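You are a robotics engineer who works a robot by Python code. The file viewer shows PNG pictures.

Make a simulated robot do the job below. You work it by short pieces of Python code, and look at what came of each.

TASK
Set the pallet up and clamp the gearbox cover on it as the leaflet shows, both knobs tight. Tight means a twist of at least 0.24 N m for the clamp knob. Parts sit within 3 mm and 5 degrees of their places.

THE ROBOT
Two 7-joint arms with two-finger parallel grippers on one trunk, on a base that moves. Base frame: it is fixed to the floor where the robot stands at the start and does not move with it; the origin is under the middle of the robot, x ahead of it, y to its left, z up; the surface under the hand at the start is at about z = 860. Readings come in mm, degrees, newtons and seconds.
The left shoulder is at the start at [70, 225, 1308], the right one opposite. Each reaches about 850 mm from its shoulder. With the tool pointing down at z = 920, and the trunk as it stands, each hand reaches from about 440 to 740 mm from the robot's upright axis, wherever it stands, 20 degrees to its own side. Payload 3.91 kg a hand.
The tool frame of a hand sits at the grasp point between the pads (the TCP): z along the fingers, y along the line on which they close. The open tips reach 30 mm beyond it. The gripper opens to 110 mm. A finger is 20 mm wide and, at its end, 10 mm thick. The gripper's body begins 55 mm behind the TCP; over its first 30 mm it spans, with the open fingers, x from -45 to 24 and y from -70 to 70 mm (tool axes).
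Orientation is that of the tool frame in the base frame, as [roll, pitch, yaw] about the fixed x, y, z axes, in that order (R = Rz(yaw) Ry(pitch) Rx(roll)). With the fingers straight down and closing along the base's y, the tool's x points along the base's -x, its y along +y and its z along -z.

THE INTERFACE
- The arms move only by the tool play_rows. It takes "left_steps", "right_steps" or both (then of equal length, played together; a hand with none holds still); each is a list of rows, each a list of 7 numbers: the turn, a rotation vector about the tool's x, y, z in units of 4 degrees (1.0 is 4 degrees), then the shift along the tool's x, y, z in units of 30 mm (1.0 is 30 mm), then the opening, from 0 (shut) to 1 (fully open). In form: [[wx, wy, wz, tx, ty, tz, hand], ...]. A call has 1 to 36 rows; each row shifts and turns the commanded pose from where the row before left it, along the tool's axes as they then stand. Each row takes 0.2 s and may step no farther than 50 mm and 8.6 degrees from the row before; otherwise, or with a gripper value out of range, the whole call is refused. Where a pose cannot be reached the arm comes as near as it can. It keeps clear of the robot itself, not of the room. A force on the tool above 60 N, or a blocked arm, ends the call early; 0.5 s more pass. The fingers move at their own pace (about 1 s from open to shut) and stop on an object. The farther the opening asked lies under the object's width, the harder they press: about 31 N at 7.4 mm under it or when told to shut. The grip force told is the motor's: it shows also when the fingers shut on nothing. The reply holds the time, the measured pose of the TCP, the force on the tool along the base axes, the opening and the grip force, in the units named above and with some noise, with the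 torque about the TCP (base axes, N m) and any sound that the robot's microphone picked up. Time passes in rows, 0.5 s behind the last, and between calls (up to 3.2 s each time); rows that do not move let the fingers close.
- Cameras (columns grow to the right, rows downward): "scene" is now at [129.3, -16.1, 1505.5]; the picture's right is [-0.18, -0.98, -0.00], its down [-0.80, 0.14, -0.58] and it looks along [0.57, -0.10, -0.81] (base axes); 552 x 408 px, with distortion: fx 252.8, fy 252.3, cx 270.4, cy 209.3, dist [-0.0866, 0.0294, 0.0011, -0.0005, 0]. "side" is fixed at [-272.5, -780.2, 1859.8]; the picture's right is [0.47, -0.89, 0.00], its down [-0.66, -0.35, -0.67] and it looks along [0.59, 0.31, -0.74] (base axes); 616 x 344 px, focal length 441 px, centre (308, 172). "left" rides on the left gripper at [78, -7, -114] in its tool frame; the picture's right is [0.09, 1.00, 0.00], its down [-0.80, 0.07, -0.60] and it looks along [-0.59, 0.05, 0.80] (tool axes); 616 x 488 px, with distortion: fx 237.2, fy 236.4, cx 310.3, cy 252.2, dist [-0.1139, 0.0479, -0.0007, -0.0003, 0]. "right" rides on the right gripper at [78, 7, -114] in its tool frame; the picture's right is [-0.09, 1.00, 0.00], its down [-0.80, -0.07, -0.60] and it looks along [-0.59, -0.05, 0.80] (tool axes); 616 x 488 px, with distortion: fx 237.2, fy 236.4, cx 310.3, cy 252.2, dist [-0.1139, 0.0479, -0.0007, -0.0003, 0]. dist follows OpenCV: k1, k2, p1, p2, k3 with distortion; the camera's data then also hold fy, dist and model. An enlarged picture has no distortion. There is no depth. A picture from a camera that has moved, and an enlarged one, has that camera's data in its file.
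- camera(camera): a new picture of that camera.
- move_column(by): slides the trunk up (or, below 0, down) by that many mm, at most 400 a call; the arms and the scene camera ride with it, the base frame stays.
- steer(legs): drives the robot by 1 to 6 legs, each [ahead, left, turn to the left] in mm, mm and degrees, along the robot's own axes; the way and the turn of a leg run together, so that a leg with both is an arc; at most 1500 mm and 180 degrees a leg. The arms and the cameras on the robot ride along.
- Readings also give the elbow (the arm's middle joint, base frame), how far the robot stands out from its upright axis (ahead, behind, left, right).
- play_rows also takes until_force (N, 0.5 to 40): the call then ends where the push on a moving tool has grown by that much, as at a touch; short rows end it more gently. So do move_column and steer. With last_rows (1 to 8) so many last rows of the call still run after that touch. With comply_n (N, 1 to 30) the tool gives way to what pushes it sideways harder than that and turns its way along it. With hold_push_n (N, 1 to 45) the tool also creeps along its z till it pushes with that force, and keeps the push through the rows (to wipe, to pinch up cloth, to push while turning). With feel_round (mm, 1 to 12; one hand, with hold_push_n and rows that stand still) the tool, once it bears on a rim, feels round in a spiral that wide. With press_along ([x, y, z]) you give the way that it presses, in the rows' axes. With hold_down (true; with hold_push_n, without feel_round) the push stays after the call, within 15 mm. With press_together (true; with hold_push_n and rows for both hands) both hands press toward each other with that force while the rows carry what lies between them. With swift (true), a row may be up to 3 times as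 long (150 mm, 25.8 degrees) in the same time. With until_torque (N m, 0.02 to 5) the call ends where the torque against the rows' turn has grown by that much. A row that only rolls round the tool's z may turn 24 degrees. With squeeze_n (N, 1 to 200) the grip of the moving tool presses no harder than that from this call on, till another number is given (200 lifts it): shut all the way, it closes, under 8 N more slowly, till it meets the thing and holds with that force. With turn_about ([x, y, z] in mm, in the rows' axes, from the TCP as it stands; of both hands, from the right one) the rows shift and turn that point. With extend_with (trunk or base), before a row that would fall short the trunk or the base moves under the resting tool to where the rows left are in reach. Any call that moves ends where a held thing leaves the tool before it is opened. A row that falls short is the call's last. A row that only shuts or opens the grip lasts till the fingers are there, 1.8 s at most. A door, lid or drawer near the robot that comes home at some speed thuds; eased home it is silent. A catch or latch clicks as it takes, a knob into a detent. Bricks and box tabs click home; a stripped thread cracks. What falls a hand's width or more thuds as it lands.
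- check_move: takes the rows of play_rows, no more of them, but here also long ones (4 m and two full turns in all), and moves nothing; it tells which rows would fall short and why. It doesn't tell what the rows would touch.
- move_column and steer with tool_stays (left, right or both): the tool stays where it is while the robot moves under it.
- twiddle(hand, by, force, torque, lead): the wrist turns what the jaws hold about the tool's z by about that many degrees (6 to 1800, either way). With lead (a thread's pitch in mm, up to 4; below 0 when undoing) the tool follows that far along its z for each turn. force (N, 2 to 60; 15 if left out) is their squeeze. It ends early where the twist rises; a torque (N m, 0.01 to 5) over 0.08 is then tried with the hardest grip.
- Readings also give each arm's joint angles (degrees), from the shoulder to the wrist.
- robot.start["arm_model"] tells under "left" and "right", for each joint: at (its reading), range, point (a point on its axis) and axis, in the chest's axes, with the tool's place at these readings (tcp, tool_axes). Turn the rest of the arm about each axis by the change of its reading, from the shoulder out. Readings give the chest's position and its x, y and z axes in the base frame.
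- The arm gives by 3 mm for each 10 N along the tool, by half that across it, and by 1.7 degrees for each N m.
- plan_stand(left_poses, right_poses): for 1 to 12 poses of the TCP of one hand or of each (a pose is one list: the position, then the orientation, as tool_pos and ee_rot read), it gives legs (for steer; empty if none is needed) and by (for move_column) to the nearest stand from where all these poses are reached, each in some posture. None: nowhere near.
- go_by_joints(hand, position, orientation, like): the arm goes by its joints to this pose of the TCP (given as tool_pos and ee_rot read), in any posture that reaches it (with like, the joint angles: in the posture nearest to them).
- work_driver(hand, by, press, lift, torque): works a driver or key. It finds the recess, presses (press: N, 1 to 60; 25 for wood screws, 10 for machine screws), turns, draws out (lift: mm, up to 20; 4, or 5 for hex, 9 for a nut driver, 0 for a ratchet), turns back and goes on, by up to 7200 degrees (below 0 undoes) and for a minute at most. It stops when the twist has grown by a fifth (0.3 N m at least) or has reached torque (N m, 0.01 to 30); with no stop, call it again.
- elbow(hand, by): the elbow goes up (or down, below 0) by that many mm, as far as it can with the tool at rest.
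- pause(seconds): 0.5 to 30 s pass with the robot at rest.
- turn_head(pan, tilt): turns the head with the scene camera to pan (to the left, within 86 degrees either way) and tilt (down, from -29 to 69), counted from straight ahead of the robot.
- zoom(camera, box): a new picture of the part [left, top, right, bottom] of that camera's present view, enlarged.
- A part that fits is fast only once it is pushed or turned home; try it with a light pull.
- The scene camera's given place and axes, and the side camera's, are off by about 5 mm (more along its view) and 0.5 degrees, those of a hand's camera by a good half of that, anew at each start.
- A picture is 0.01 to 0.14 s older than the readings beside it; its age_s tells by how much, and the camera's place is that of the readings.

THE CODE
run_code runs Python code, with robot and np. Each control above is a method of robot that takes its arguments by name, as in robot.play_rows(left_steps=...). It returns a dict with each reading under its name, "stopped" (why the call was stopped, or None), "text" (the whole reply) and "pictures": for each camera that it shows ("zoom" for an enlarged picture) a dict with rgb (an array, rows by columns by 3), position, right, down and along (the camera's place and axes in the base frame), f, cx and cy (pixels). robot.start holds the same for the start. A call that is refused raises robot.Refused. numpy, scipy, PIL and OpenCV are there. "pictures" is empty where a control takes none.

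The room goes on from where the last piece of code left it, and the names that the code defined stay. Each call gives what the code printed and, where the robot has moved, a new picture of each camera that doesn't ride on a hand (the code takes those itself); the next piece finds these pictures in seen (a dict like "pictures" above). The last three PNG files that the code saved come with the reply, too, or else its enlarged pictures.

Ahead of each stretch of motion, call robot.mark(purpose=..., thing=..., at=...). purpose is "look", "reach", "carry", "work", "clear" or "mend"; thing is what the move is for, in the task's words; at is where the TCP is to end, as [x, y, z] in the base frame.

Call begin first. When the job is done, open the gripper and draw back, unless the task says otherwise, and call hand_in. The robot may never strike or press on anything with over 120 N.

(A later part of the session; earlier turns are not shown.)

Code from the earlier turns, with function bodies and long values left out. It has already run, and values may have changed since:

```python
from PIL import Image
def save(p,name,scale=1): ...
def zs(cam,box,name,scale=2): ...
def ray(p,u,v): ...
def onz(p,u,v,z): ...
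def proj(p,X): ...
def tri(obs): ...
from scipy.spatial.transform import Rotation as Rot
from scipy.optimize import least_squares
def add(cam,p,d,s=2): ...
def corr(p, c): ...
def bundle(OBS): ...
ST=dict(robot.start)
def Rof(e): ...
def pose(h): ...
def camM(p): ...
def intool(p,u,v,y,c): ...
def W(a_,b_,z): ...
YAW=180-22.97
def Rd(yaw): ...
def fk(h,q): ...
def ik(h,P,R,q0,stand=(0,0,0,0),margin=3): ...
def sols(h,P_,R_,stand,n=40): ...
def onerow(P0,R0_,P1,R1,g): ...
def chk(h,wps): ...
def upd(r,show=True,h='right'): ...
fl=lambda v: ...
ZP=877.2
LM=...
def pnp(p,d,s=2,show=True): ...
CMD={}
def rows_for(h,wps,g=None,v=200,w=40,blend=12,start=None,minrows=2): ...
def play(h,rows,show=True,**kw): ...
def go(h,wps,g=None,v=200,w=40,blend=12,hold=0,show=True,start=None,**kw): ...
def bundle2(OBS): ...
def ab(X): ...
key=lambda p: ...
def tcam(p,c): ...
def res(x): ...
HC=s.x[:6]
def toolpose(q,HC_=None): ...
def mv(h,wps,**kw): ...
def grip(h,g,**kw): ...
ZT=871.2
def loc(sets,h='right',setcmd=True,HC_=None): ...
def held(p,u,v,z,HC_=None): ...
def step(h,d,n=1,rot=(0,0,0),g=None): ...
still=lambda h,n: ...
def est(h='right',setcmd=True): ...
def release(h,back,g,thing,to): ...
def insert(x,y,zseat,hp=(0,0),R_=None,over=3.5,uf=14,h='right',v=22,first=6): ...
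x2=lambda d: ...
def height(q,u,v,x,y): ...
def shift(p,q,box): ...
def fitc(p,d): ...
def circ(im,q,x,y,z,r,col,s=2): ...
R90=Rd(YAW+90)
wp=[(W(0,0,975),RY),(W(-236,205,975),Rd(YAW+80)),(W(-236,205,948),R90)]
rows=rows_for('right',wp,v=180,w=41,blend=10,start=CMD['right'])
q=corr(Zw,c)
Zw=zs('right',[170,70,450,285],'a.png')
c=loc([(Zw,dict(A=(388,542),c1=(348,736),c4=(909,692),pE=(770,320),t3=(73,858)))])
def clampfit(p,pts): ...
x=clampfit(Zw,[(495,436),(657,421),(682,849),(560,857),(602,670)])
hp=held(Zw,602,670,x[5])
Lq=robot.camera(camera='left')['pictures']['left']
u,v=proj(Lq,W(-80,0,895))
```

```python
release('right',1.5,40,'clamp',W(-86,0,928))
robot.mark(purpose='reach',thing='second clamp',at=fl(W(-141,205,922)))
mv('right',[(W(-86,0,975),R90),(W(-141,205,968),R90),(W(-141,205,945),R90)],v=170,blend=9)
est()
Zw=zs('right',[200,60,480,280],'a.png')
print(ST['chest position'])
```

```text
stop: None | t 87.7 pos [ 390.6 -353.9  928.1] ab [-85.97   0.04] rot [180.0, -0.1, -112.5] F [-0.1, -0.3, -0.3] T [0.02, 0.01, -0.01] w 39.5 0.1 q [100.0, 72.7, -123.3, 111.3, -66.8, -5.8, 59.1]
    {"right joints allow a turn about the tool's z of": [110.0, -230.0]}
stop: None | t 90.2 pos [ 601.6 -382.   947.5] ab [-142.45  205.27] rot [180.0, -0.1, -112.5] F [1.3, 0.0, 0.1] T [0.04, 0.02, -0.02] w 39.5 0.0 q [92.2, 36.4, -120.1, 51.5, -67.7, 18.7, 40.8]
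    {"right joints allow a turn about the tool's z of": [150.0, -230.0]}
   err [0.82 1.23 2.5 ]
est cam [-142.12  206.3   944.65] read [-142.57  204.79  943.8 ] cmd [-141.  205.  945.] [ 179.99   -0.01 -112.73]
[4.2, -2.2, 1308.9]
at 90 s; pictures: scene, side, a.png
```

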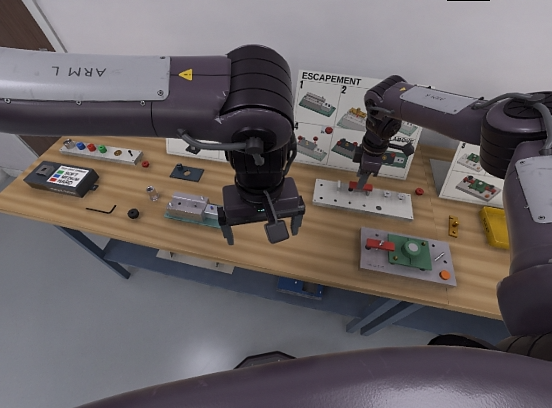

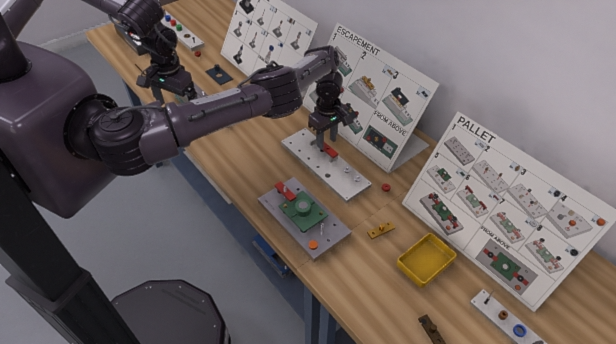

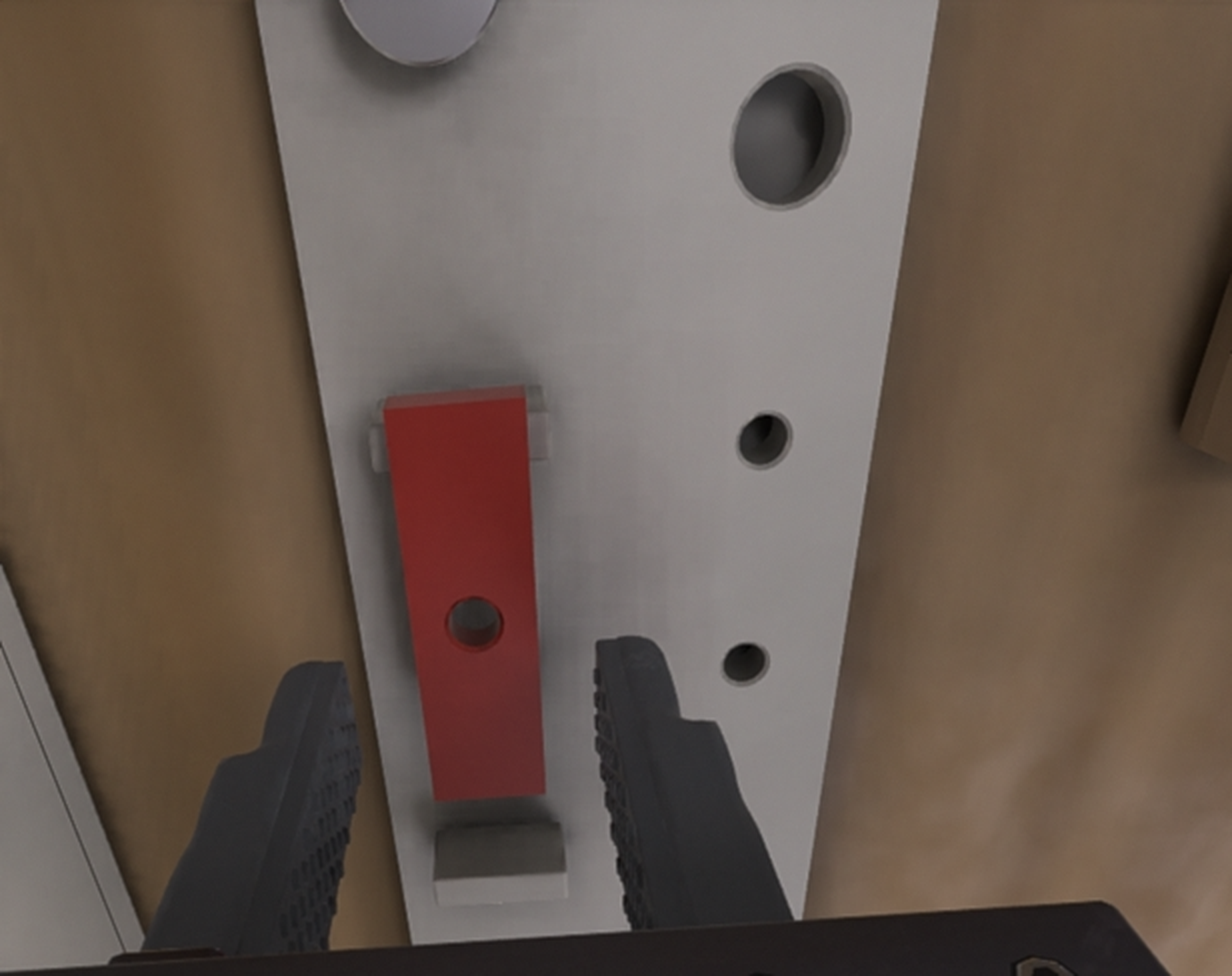

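```python
c=loc([(Zw,dict(t5=(789,141),t4=(764,441),t3=(745,665),cl2=(475,624)))])
mv('right',[(W(-141,205,ZT+47),R90)],v=60)
grip('right',0)
est(setcmd=False)
R270=Rd(YAW+270)
wp=[(W(-141,205,945),R90),(W(-141,205,985),Rd(YAW+108)),(W(-27,102,988),Rd(YAW+182)),(W(87,0,990),Rd(YAW+258)),(W(87,0,956),R270)]
rows=rows_for('right',wp,v=120,w=42,blend=14,start=CMD['right']); t=robot.check_move(right_steps=rows)['text']; print(len(rows),t)
if t.startswith('every'):
    robot.mark(purpose='carry',thing='second clamp',at=fl(W(87,0,928)))
    play('right',rows); CMD['right']=wp[-1]
    est()
    Zw=zs('right',[170,70,450,285],'a.png')
```

```text
corr [ 0.37 -0.06 -0.02  2.27  1.63  0.22] {'t5': [0.2, 0.0], 't4': [-0.1, -0.0], 't3': [-0.1, -0.4], 'cl2': [-0.0, 0.3]}
tcp [-142.5   205.78  944.45] tip [-142.25  205.74  914.45] [ 179.92   -0.47 -112.46]
stop: None | t 91.9 pos [ 599.5 -383.5  920.9] ab [-140.25  203.92] rot [179.9, -0.1, -113.0] F [-0.5, 0.6, -0.8] T [0.03, 0.02, -0.05] w 39.5 0.0 q [88.7, 35.5, -119.8, 49.1, -65.2, 18.5, 41.0]
    {"right joints allow a turn about the tool's z of": [150.0, -230.0]}
   err [-1.28 -0.27  2.7 ]
stop: None | t 92.9 pos [ 599.1 -383.1  921.3] ab [-140.46  203.4 ] rot [179.9, 0.0, -113.5] F [-0.3, -0.4, 0.2] T [-0.02, 0.03, 0.02] w 21.8 31.2 q [88.7, 35.7, -119.6, 49.3, -65.3, 18.3, 41.5]
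    {'left_mean force': [-0.02, -0.06, -0.07], 'right_mean force': [0.34, 0.22, 0.5], "right joints allow a turn about the tool's z of": [150.0, -230.0]}
est cam [-139.59  204.98  918.83] read [-140.58  202.92  917.6 ] cmd [-141.   205.   918.2] [ 179.92    0.05 -113.27]
24 every row is in reach
stop: None | t 98.2 pos [ 320.1 -512.3  958.2] ab [87.38 -3.05] rot [-179.9, -0.4, 66.6] F [0.0, 0.4, -1.4] T [0.03, -0.02, -0.02] w 21.8 30.8 q [96.8, 99.5, -111.5, 104.2, -75.6, -4.4, -152.3]
    {"right joints allow a turn about the tool's z of": [320.0, -20.0]}
est cam [ 87.31  -2.57 955.98] read [ 87.26  -3.54 954.5 ] cmd [ 87.   0. 956.] [-179.95   -0.16   66.8 ]
at 98 s; pictures: scene, side, a.png
```

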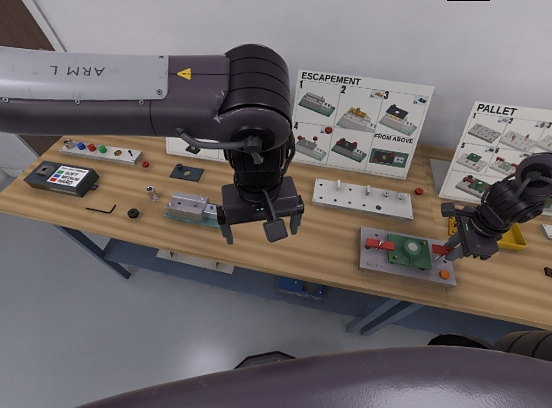

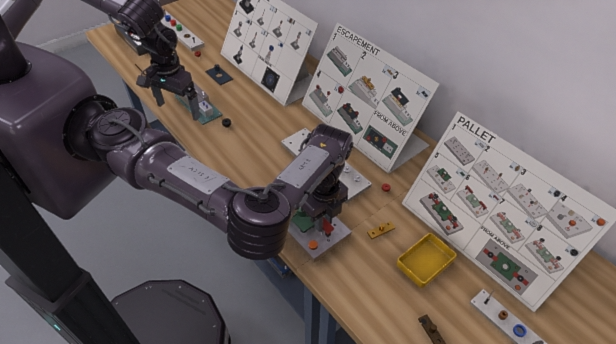

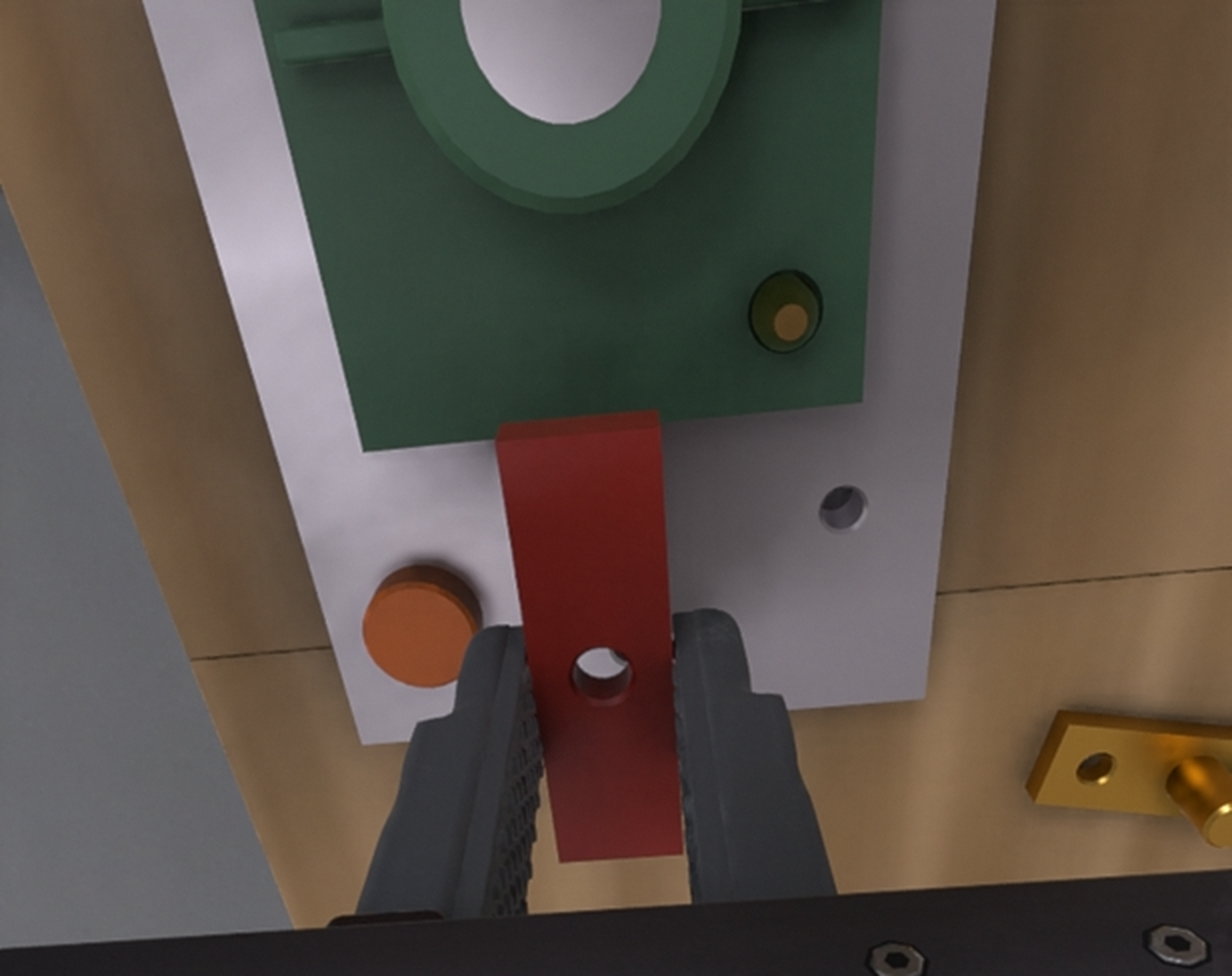

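```python
c=loc([(Zw,dict(K=(844,509),c3=(362,745),c2=(924,698),pH=(790,322)))])
x=clampfit(Zw,[(497,441),(661,427),(682,854),(559,862),(602,676)])
hp=held(Zw,602,676,x[5]); print(hp)
d=ab(CMD['right'][0])[:2]-[80+hp[0],0]
r=insert(80+.1*d[0],.1*d[1],ZP+29+x[5],hp=(x[3]/2+hp[0]/2,0),R_=R270@Rot.from_rotvec([0,0,-np.radians(x[2])]).as_matrix(),first=2,over=3.5,v=25)
Z=zs('right',[200,110,420,280],'a.png',1)
zs('side',[295,215,345,260],'b.png',2)
```

```text
corr [ 0.05  0.05  0.1   0.84 -0.21  0.9 ] {'K': [-0.2, 0.2], 'c3': [-0.1, -0.2], 'c2': [0.3, -0.1], 'pH': [0.0, 0.0]}
tcp [ 87.15  -3.15 954.57] tip [ 86.93  -3.11 924.57] [179.93  -0.43  66.52]
clamp in tool [ 0.04 -0.5   0.44  5.72  0.02 17.66] [-0.58 -0.06  0.12  0.39  0.94  0.18 -0.84 -0.19  0.43 -0.33  0.13 -0.5   0.88  0.52]
[ 5.67 -0.03 17.66]
stop: None | t 100.4 pos [ 323.8 -512.7  928. ] ab [86.3   0.51] rot [-179.9, 0.1, 67.7] F [-1.3, -0.4, 6.3] T [-0.03, 0.0, 0.0] w 21.8 30.6 q [93.0, 96.2, -114.7, 101.4, -68.8, -4.6, -153.3]
    {"right joints allow a turn about the tool's z of": [320.0, -20.0]}
   err [ 0.54 -0.73  7.64]
above seat 0.4386929115054272
at 100 s; pictures: scene, side, a.png, b.png
```

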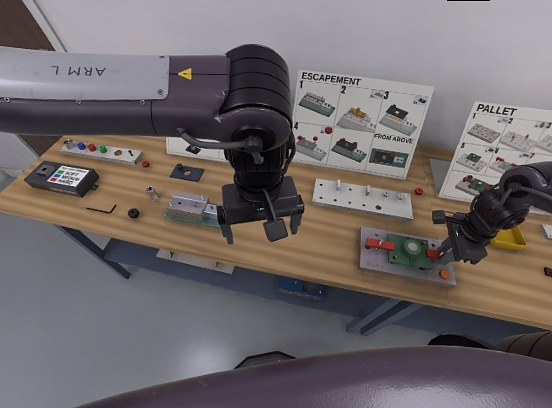

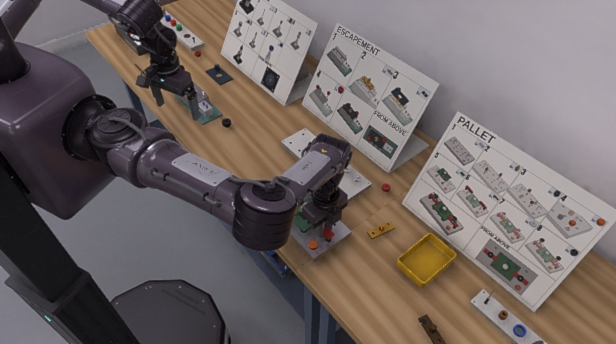

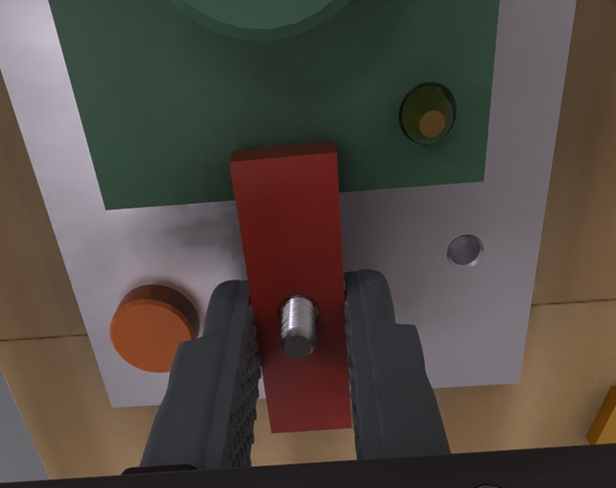

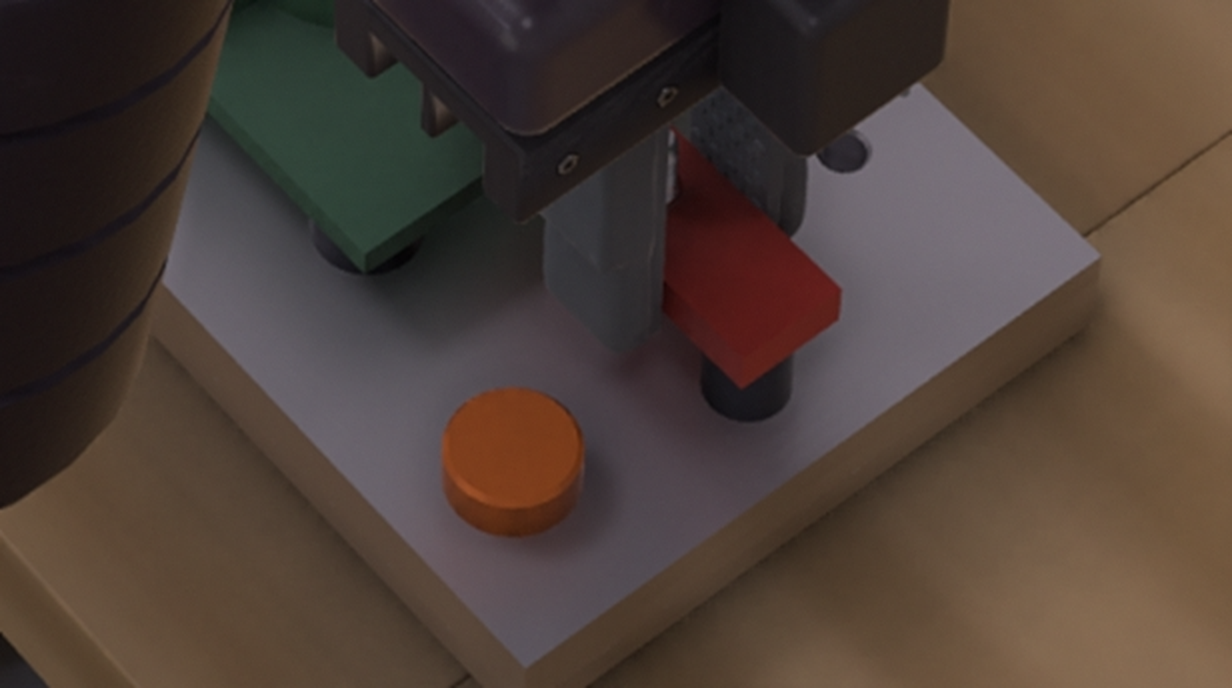

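```python
Dw=zs('side',[330,160,370,190],'b.png',1)
release('right',2,38,'second clamp',W(86,0,928))
robot.mark(purpose='reach',thing='washer',at=fl(W(0,205,911)))
mv('right',[(W(86,0,975),R270),(W(0,205,962),R270),(W(0,205,930),R270)],v=170,blend=9)
est()
Zw=zs('right',[130,100,400,270],'a.png')
```

```text
stop: None | t 101.2 pos [ 323.  -512.5  925.5] ab [86.43 -0.3 ] rot [-179.8, 0.1, 67.7] F [-0.1, -0.2, -0.1] T [0.04, 0.05, 0.01] w 37.8 0.2 q [92.9, 96.3, -114.7, 101.6, -68.7, -4.7, -153.2]
    {"right joints allow a turn about the tool's z of": [320.0, -20.0]}
stop: None | t 103.8 pos [ 546.3 -512.8  932.1] ab [ -0.44 205.4 ] rot [-179.6, 0.2, 67.3] F [-0.3, -0.3, -0.3] T [0.02, -0.01, 0.0] w 37.8 0.1 q [89.1, 49.5, -118.2, 47.6, -67.6, 18.4, -155.4]
    {"right joints allow a turn about the tool's z of": [340.0, -30.0]}
   err [0.54 0.25 2.1 ]
est cam [ -2.17 205.71 929.46] read [ -0.56 204.92 928.4 ] cmd [  0. 205. 930.] [-179.81    0.15   67.18]
at 104 s; pictures: scene, side, b.png, a.png
```

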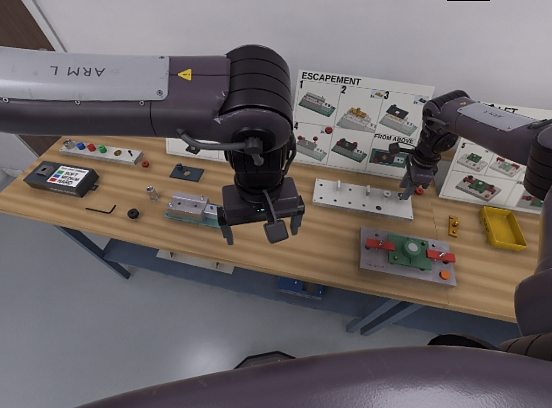

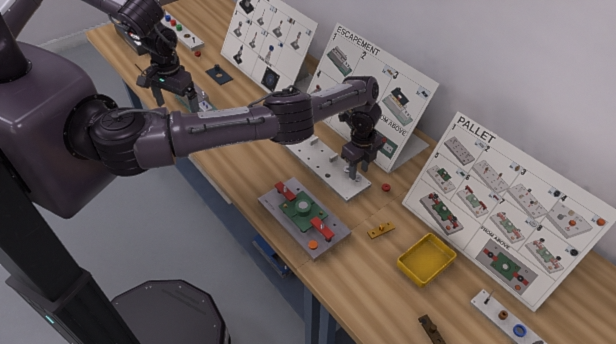

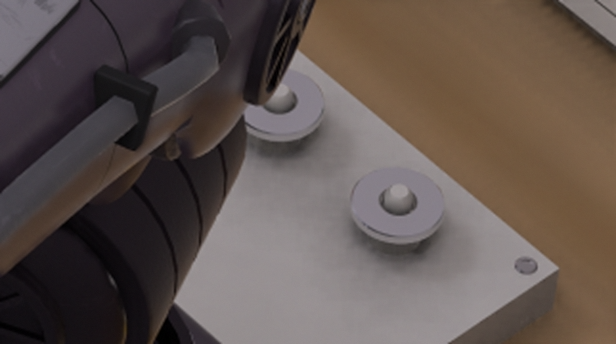

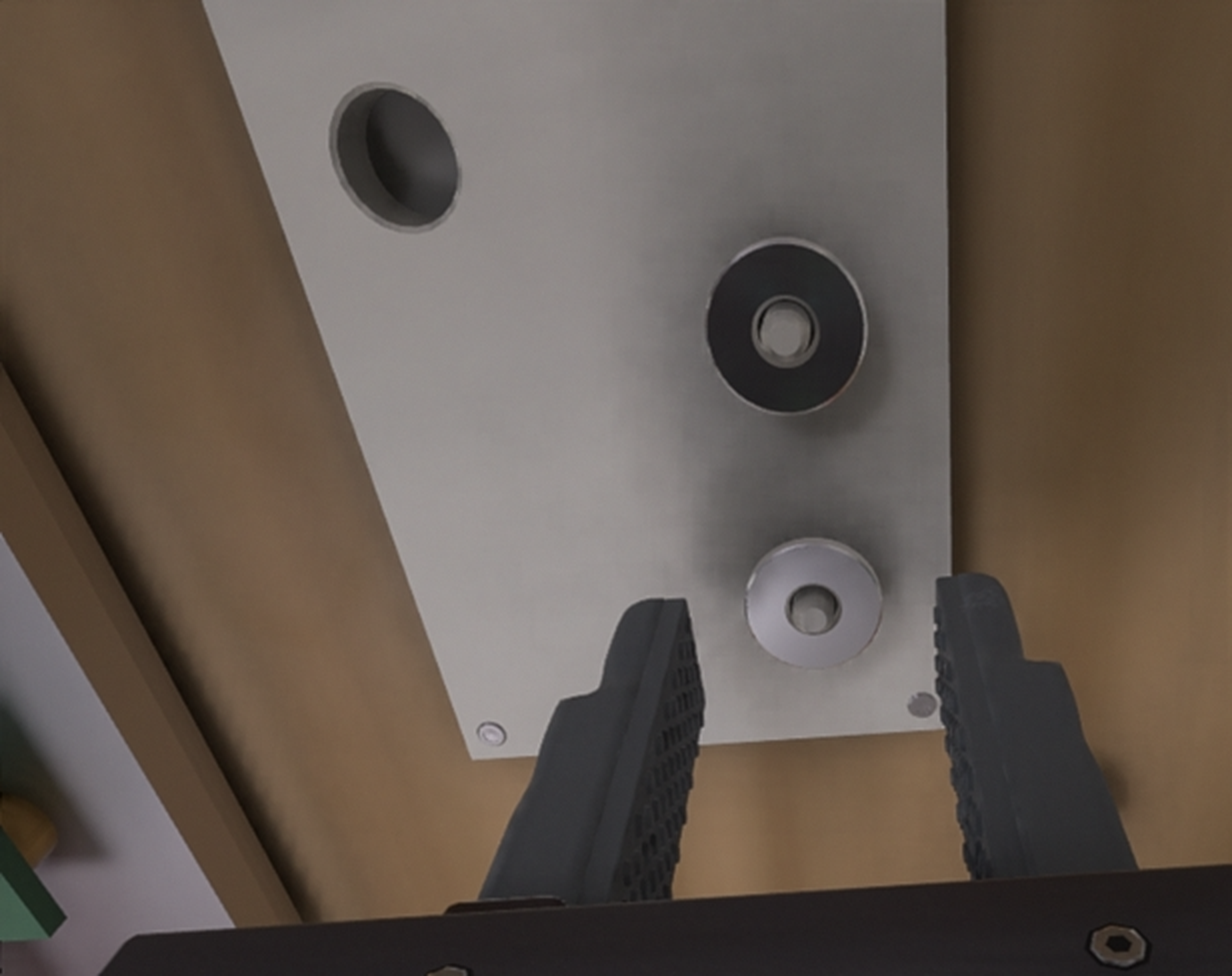

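```python
LM['tnr']=W(29,136,ZT+.2); LM['tfr']=W(29,224,ZT+.2); LM['w1']=W(-45,205,ZT+16); LM['w2']=W(0,205,ZT+16); LM['tc']=W(35,130,ZT); LM['tc2']=W(35,230,ZT)
c=loc([(Zw,dict(t5=(397,161),tnr=(491,734),tfr=(921,704),w1=(785,330),w2=(813,620),tc=(470,760)))])
q=corr(Zw,c); qd=fitc(Dw,x2(dict(tfr=(526,265.5),w2=(398.5,191),tc2=(559,269))))
X,e=tri([(q,813/2,609.5/2),(qd,398,201.5)]); print(ab(X)-[0,0,ZT],e)
print(height(qd,398,201.5,0,205)+[0,0,6])
print(np.linalg.norm(onz(q,744/2,606/2,X[2]-1)-onz(q,884/2,602/2,X[2]-1)),np.linalg.norm(onz(q,786/2,610/2,X[2])-onz(q,841/2,608/2,X[2])))
im=np.array(Image.fromarray(Dw['rgb']).resize((1848,1032),Image.LANCZOS))
for z in (8,11): circ(im,qd,0,205,ZT+z,12,(255,0,0),3)
Image.fromarray(im[450:800,950:1450]).save('a.png')
```

```text
corr [0.2  0.13 0.15 1.39 1.6  0.5 ] {'t5': [-0.1, -0.2], 'tnr': [-0.1, 0.1], 'tfr': [0.1, 0.3], 'w1': [-0.0, 3.0], 'w2': [-0.1, -2.0], 'tc': [0.4, -0.2]}
tcp [ -1.34 205.78 929.25] tip [ -1.3  205.73 899.25] [-179.92    0.06   67.33]
[-0.36 -0.45  0.41  0.97 -0.05 -0.51]
[  0.32 204.9   12.7 ] [0.1, 0.1]
[  0.08 205.07  12.33]
24.531677193802498 9.612829346101233
at 104 s; pictures: a.png
```

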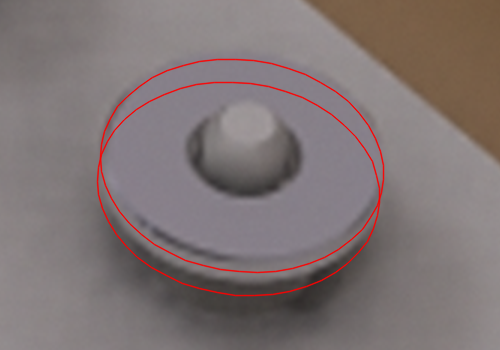

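```python
mv('right',[(W(-.1,205.1,ZT+37),R270)],v=50)
grip('right',0,squeeze_n=15)
est(setcmd=False)
Zg=zs('right',[235,150,385,270],'b.png',1)
robot.mark(purpose='carry',thing='washer',at=fl(W(80,0,938)))
mv('right',[(W(0,205,962),R270),(W(80,0,974),R270),(W(80,0,956),R270)],v=150,blend=8)
est()
Zw=zs('right',[185,90,435,280],'a.png')
```

```text
stop: None | t 104.8 pos [ 545.2 -513.1  911.8] ab [  0.27 204.51] rot [-179.6, 0.2, 67.3] F [0.4, -0.6, 0.3] T [-0.01, 0.0, 0.02] w 37.8 0.0 q [86.1, 48.1, -118.2, 45.2, -65.2, 19.2, -155.3]
    {"right joints allow a turn about the tool's z of": [360.0, -30.0]}
   err [-0.69 -0.11  3.6 ]
stop: None | t 106.0 pos [ 545.1 -513.2  911.6] ab [  0.4  204.46] rot [-179.8, 0.0, 66.7] F [-0.4, -0.2, 0.7] T [-0.02, -0.01, 0.0] w 23.2 13.7 q [86.0, 48.3, -117.9, 45.3, -65.0, 19.1, -154.9]
    {'left_mean force': [-0.23, 0.08, -0.22], 'right_mean force': [0.03, -0.24, -0.11], "right joints allow a turn about the tool's z of": [360.0, -30.0]}
est cam [ -0.45 205.74 909.54] read [  0.28 203.97 907.9 ] cmd [ -0.1 205.1 908.2] [-179.88    0.02   66.88]
stop: None | t 108.7 pos [ 326.  -507.1  961.2] ab [80.29  0.35] rot [-179.8, 0.1, 66.8] F [-0.2, 0.3, -0.6] T [0.0, 0.0, 0.02] w 23.2 13.6 q [97.8, 98.1, -112.1, 104.4, -76.2, -4.6, -150.9]
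    {"right joints allow a turn about the tool's z of": [320.0, -20.0]}
   err [ 0.21 -0.4   5.2 ]
est cam [ 80.13   1.19 957.27] read [ 80.17  -0.14 957.5 ] cmd [ 80.  -0. 956.] [-179.89    0.05   66.9 ]
at 109 s; pictures: scene, side, b.png, a.png
```

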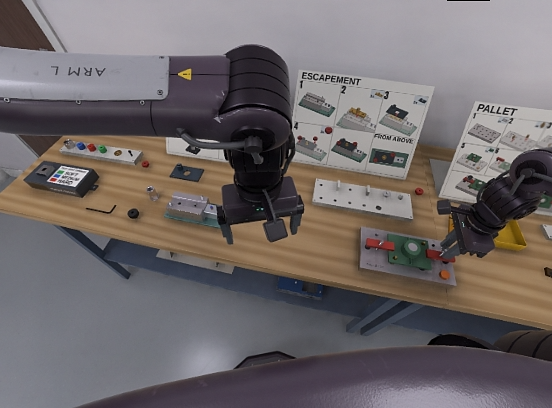

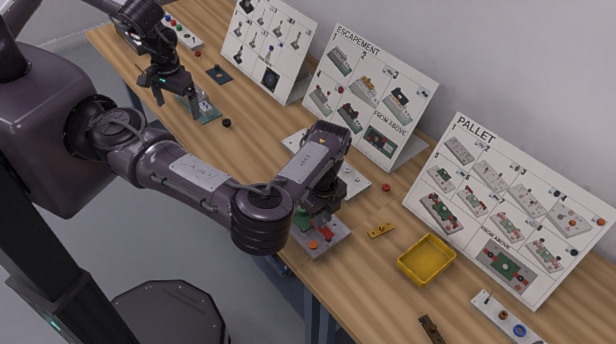

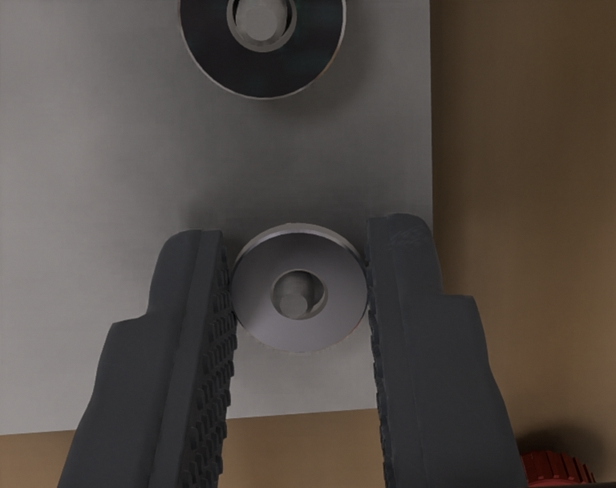

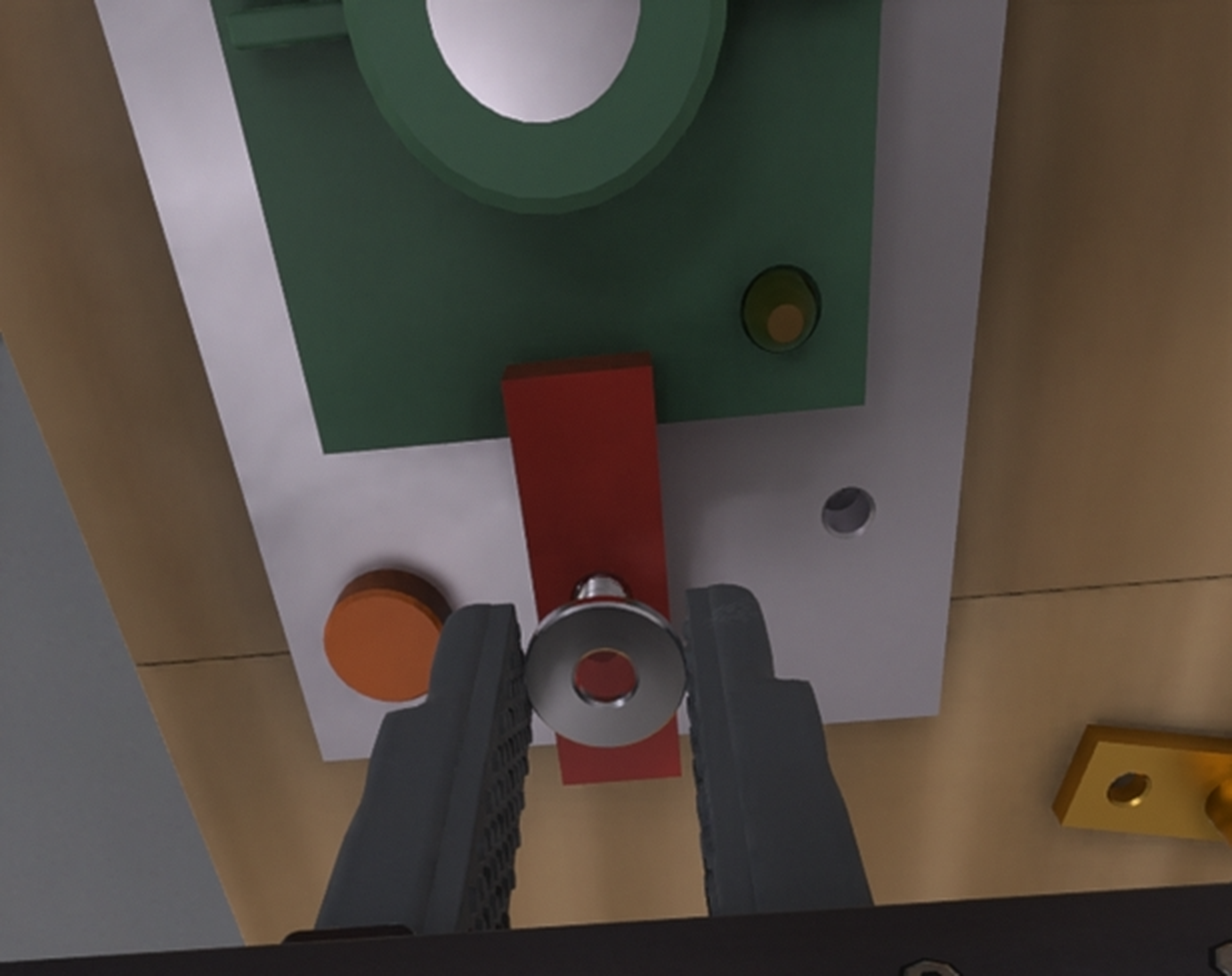

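```python
c=loc([(Zw,dict(K=(849,512),c3=(324,761),c2=(938,714),pH=(785,324)))])
q=corr(Zw,c); print([height(q,u/2,v/2,x_,y_) for u,v,x_,y_ in [(681,776,116,11),(563,784,116,-11),(324,454,55,-42),(865,404,55,42)]])
hp=held(Zw,605.5,678,24.8); print(hp,held(Zg,598,590,24.8))
d=ab(CMD['right'][0])[:2]-[80+hp[0],0]
r=insert(80+.15*d[0],.15*d[1],ZP+29.5+27.3,hp=(hp[0],hp[1]),R_=R270,first=4,over=0.5,v=25,uf=4)
Z=zs('right',[235,150,385,270],'a.png',1)
```

```text
corr [-0.07  0.1   0.06  0.71 -0.74 -0.65] {'K': [-0.2, 0.4], 'c3': [0.0, -0.1], 'c2': [0.2, -0.0], 'pH': [0.0, -0.1]}
tcp [ 78.89   0.67 956.97] tip [ 78.91   0.62 926.97] [-179.91    0.05   66.79]
[array([116.  ,  10.76,  28.96]), array([115.97, -11.14,  28.75]), array([ 54.49, -42.52,  20.56]), array([54.28, 43.13, 21.27])]
[-1.06 -0.02 24.8 ] [-1.24 -0.07 24.8 ]
stop: None | t 111.0 pos [ 325.6 -506.   936.7] ab [79.43 -0.45] rot [-179.6, 0.0, 67.4] F [0.7, -0.8, 0.1] T [0.01, 0.01, 0.0] w 23.2 13.3 q [95.1, 96.6, -114.5, 102.9, -71.2, -4.8, -151.7]
    {"right joints allow a turn about the tool's z of": [320.0, -20.0]}
   err [-0.72 -0.24  3.2 ]
above seat -1.0
at 111 s; pictures: scene, side, a.png
```

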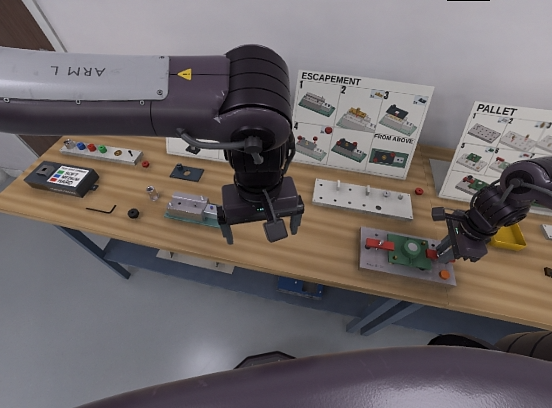

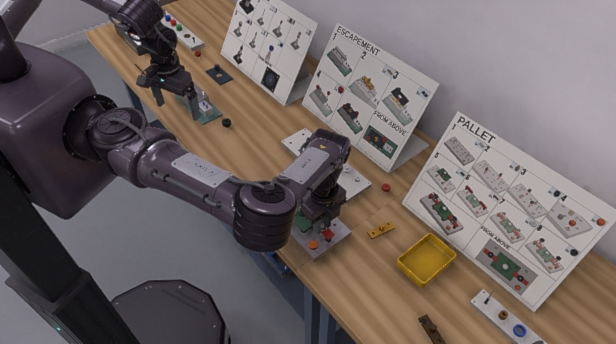

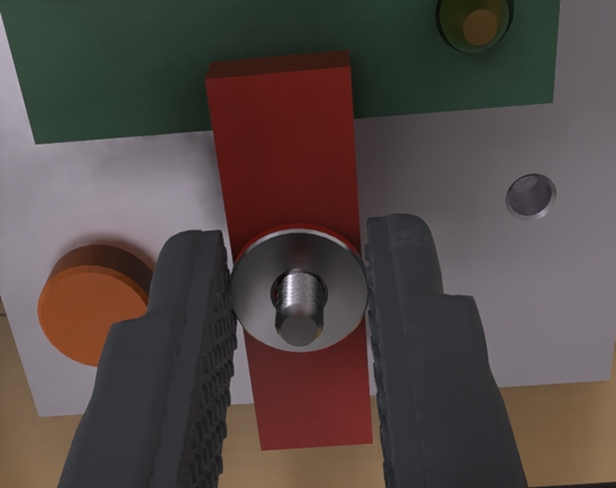

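```python
release('right',0,38,'washer',W(80,0,937))
robot.mark(purpose='reach',thing='second washer',at=fl(W(-45,205,911)))
mv('right',[(W(79.5,0,972),R270),(W(-45,205,962),R270),(W(-45,205,930),R270)],v=170,blend=8)
est()
Zw=zs('right',[130,100,400,270],'a.png')
zs('scene',[420,235,455,265],'b.png',1)
```

```text
stop: None | t 112.0 pos [ 326.1 -505.5  936.6] ab [78.78 -0.18] rot [-179.9, 0.4, 67.4] F [-0.2, -0.3, -0.1] T [0.03, 0.02, 0.02] w 38.3 0.0 q [95.0, 96.3, -114.5, 103.0, -71.3, -5.3, -151.3]
    {'left_mean force': [-0.08, -0.03, -0.09], 'right_mean force': [-0.01, -0.12, 0.41], "right joints allow a turn about the tool's z of": [320.0, -20.0]}
stop: None | t 114.7 pos [ 563.7 -472.4  933.2] ab [-44.42 205.66] rot [180.0, 0.1, 67.4] F [0.4, -1.1, -0.3] T [0.01, 0.0, -0.01] w 38.3 0.0 q [89.8, 46.7, -117.9, 50.8, -67.4, 16.9, -149.7]
    {"right joints allow a turn about the tool's z of": [340.0, -30.0]}
   err [ 0.38 -0.79  3.2 ]
est cam [-46.16 207.23 928.69] read [-44.55 205.17 929.5 ] cmd [-45. 205. 930.] [-179.99    0.08   67.15]
at 115 s; pictures: scene, side, a.png, b.png
```

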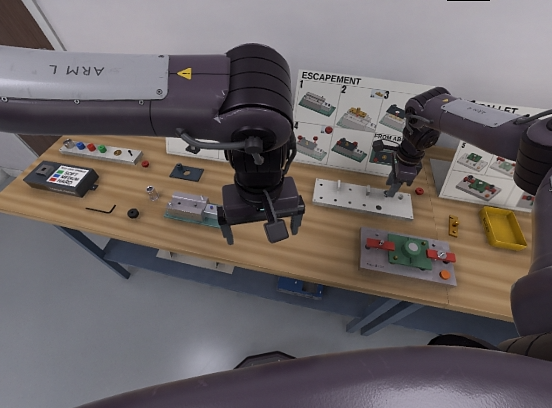

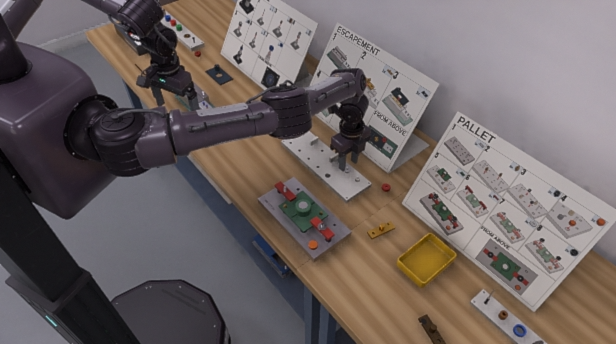

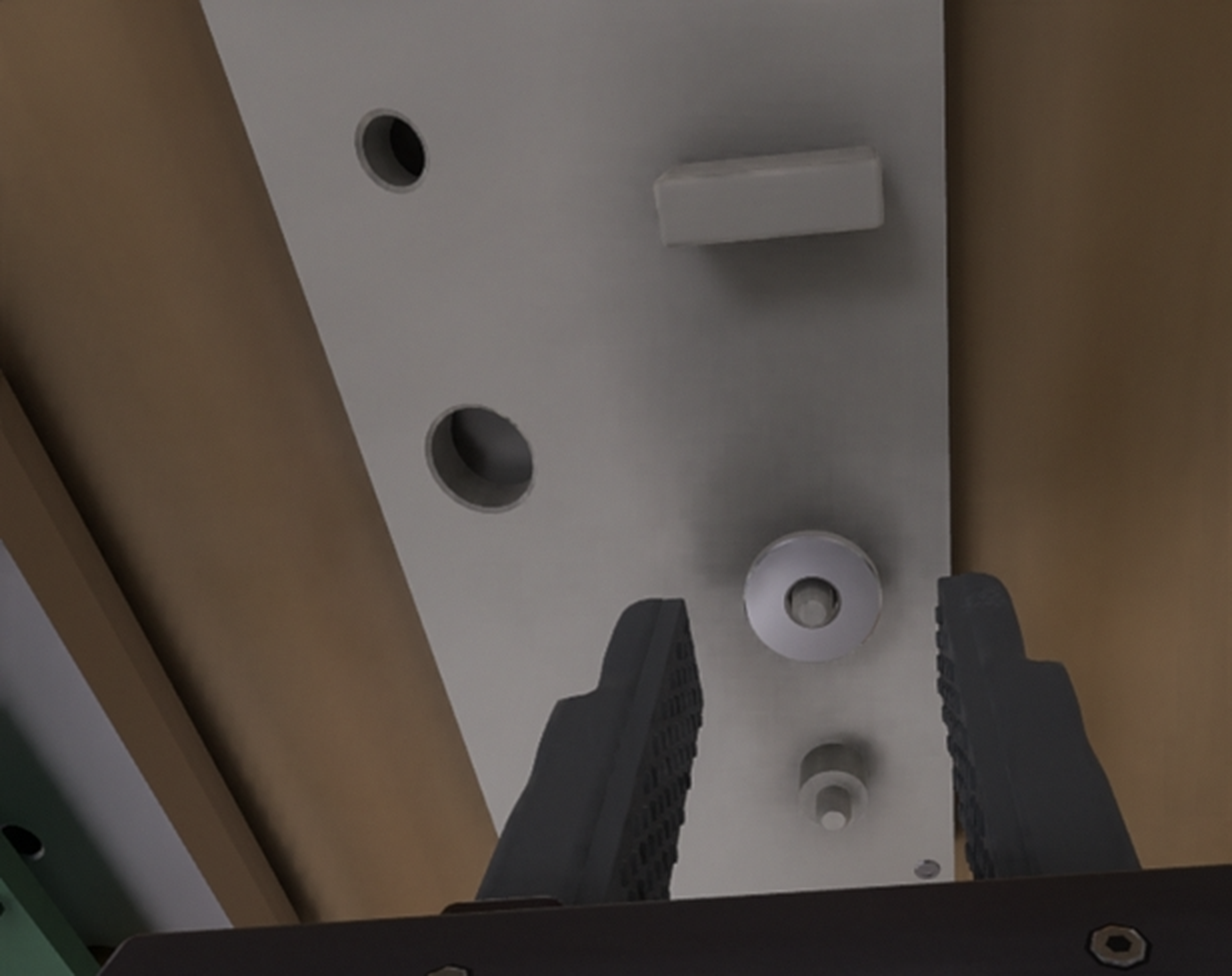

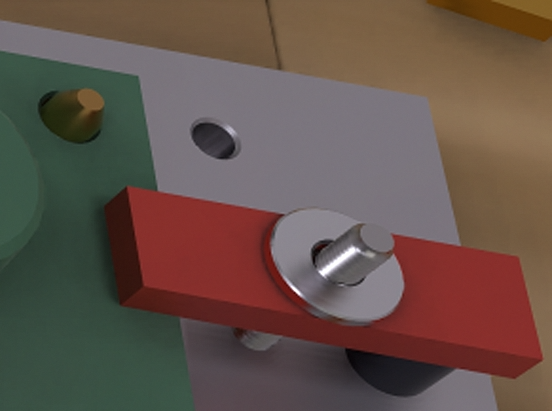

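```python
c=loc([(Zw,dict(t4=(391,152),t5=(480,460),tfr=(927,869),w1=(812,613),w2=(834,820)))])
print(ab(onz(corr(Zw,c),812.5/2,602.5/2,ZT+12.4)))
mv('right',[(W(-45,205.1,ZT+37),R270)],v=50)
grip('right',0)
est(setcmd=False)
robot.mark(purpose='carry',thing='second washer',at=fl(W(-80,0,937)))
mv('right',[(W(-45,205,962),R270),(W(-80,0,974),R270),(W(-80,0,956),R270)],v=150,blend=8)
est()
Zw=zs('right',[185,90,435,280],'a.png')
```

```text
corr [-0.36  0.02 -0.09  0.06  0.18  0.46] {'t4': [-0.1, -0.1], 't5': [0.1, 0.7], 'tfr': [0.0, 1.0], 'w1': [0.2, -0.4], 'w2': [-0.4, -0.5]}
tcp [-45.47 205.7  928.44] tip [-45.24 205.67 898.44] [-179.94    0.44   67.27]
[-45.05 204.97 883.6 ]
stop: None | t 116.3 pos [ 563.4 -473.2  914. ] ab [-43.57 205.69] rot [-179.7, -0.3, 66.7] F [-0.3, 0.1, 0.3] T [0.01, 0.01, 0.0] w 38.3 0.0 q [87.1, 45.8, -117.7, 48.7, -65.2, 17.8, -149.5]
    {"right joints allow a turn about the tool's z of": [350.0, -40.0]}
   err [-0.01 -1.55  5.8 ]
stop: None | t 117.7 pos [ 563.2 -472.   914.1] ab [-44.6  205.04] rot [179.9, -0.1, 66.8] F [1.5, 0.8, 0.7] T [-0.01, -0.01, -0.02] w 23.1 13.4 q [87.1, 46.0, -117.6, 49.2, -65.0, 17.2, -149.2]
    {'left_mean force': [-0.12, -0.07, 0.16], 'right_mean force': [0.12, -0.04, 0.14], "right joints allow a turn about the tool's z of": [350.0, -40.0]}
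est cam [-44.55 205.26 910.46] read [-44.72 204.56 910.4 ] cmd [-45.  205.1 908.2] [179.95  -0.03  66.9 ]
stop: None | t 120.3 pos [ 387.4 -359.2  961.8] ab [-79.84  -0.84] rot [180.0, -0.1, 66.8] F [1.3, 0.1, -0.3] T [-0.01, 0.0, -0.05] w 23.1 13.7 q [97.2, 76.7, -114.3, 113.5, -73.3, -5.5, -121.1]
    {"right joints allow a turn about the tool's z of": [290.0, -50.0]}
   err [-0.83  0.18  5.8 ]
est cam [-79.86   0.44 958.66] read [-79.96  -1.32 958.1 ] cmd [-80.   0. 956.] [179.97  -0.03  66.91]
at 120 s; pictures: scene, side, a.png
```

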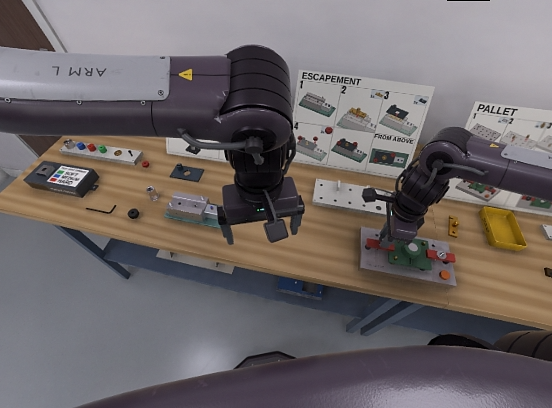

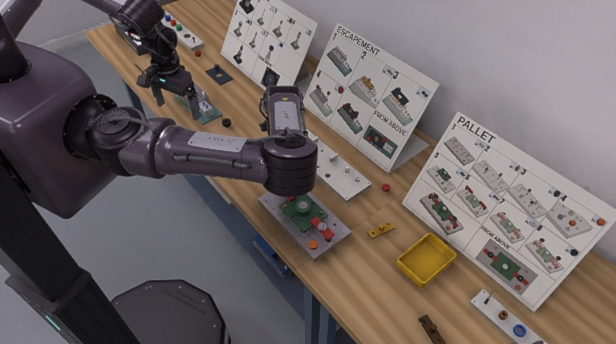

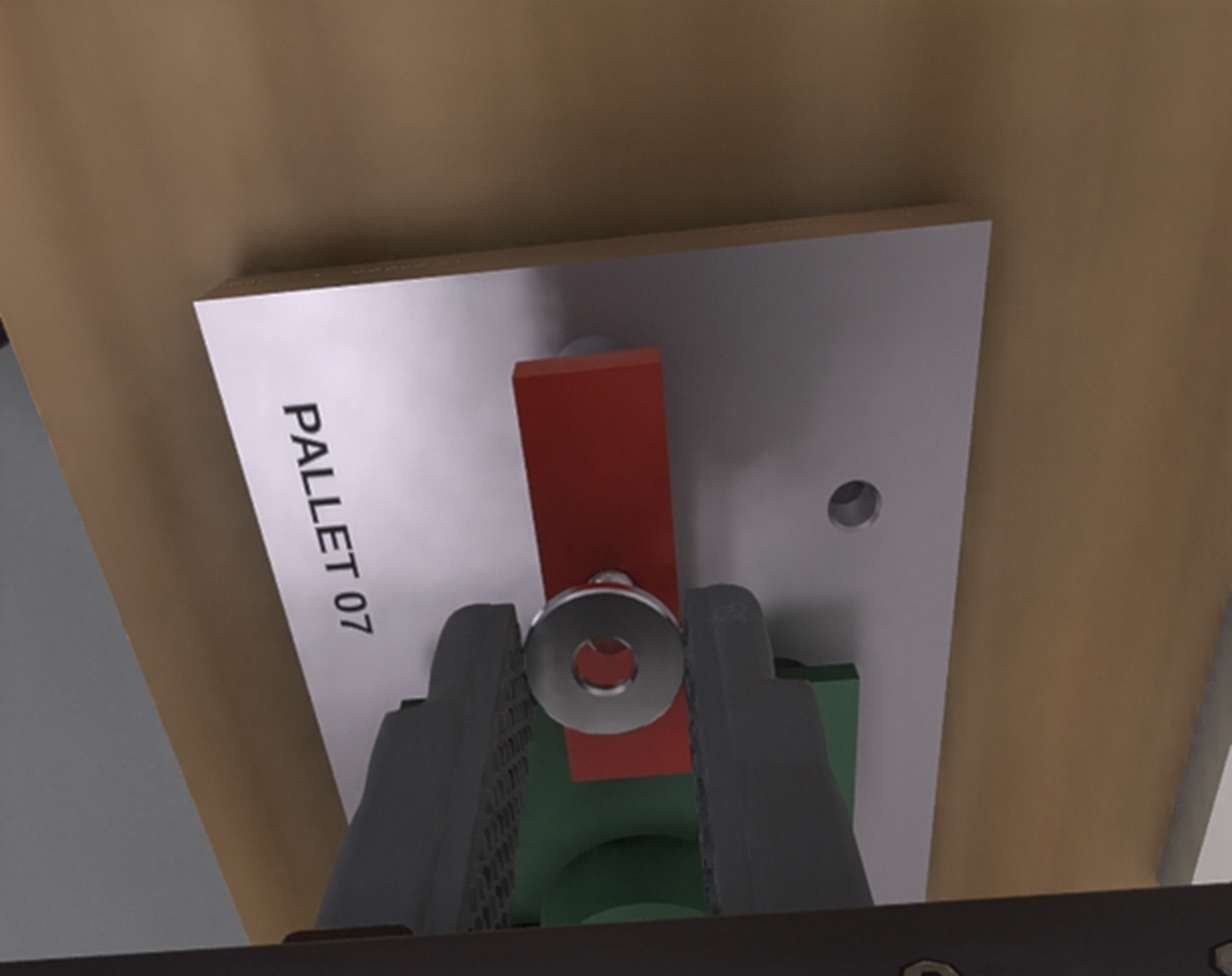

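```python
LM['n1']=W(-44,-11,ZP+29)
c=loc([(Zw,dict(A=(854,506),c4=(195,303),c1=(991,220),n1=(572,781)))])
hp=held(Zw,605,666,26.6); print(hp)
d=ab(CMD['right'][0])[:2]-[-80+hp[0],0]
r=insert(-80+.15*d[0],.15*d[1],ZP+29+29.1,hp=(hp[0],hp[1]),R_=R270,first=4,over=0.5,v=25,uf=4)
Z=zs('right',[235,150,385,270],'a.png',1)
FL1=zs('left',[185,190,255,250],'b.png',1)
FL2=zs('left',[365,205,435,265],'c.png',1)
```

```text
corr [ 0.05  0.05  0.17 -0.23 -0.03  0.7 ] {'A': [0.4, 0.1], 'c4': [-0.1, 0.2], 'c1': [0.0, 0.1], 'n1': [-0.2, -0.7]}
tcp [-80.08  -1.21 957.52] tip [-80.17  -1.03 927.52] [179.66  -0.19  66.69]
[-0.05 -0.02 26.6 ]
stop: None | t 121.9 pos [ 387.2 -359.2  939.7] ab [-79.77  -1.02] rot [-179.8, -0.2, 67.3] F [-0.4, -0.2, 1.0] T [-0.01, -0.01, 0.0] w 23.1 13.4 q [94.2, 75.3, -115.3, 111.2, -69.5, -6.5, -122.8]
    {"right joints allow a turn about the tool's z of": [290.0, -50.0]}
   err [-0.9   0.07  4.9 ]
above seat 0.6999999999999318
at 122 s; pictures: scene, side, a.png, b.png, c.png
```

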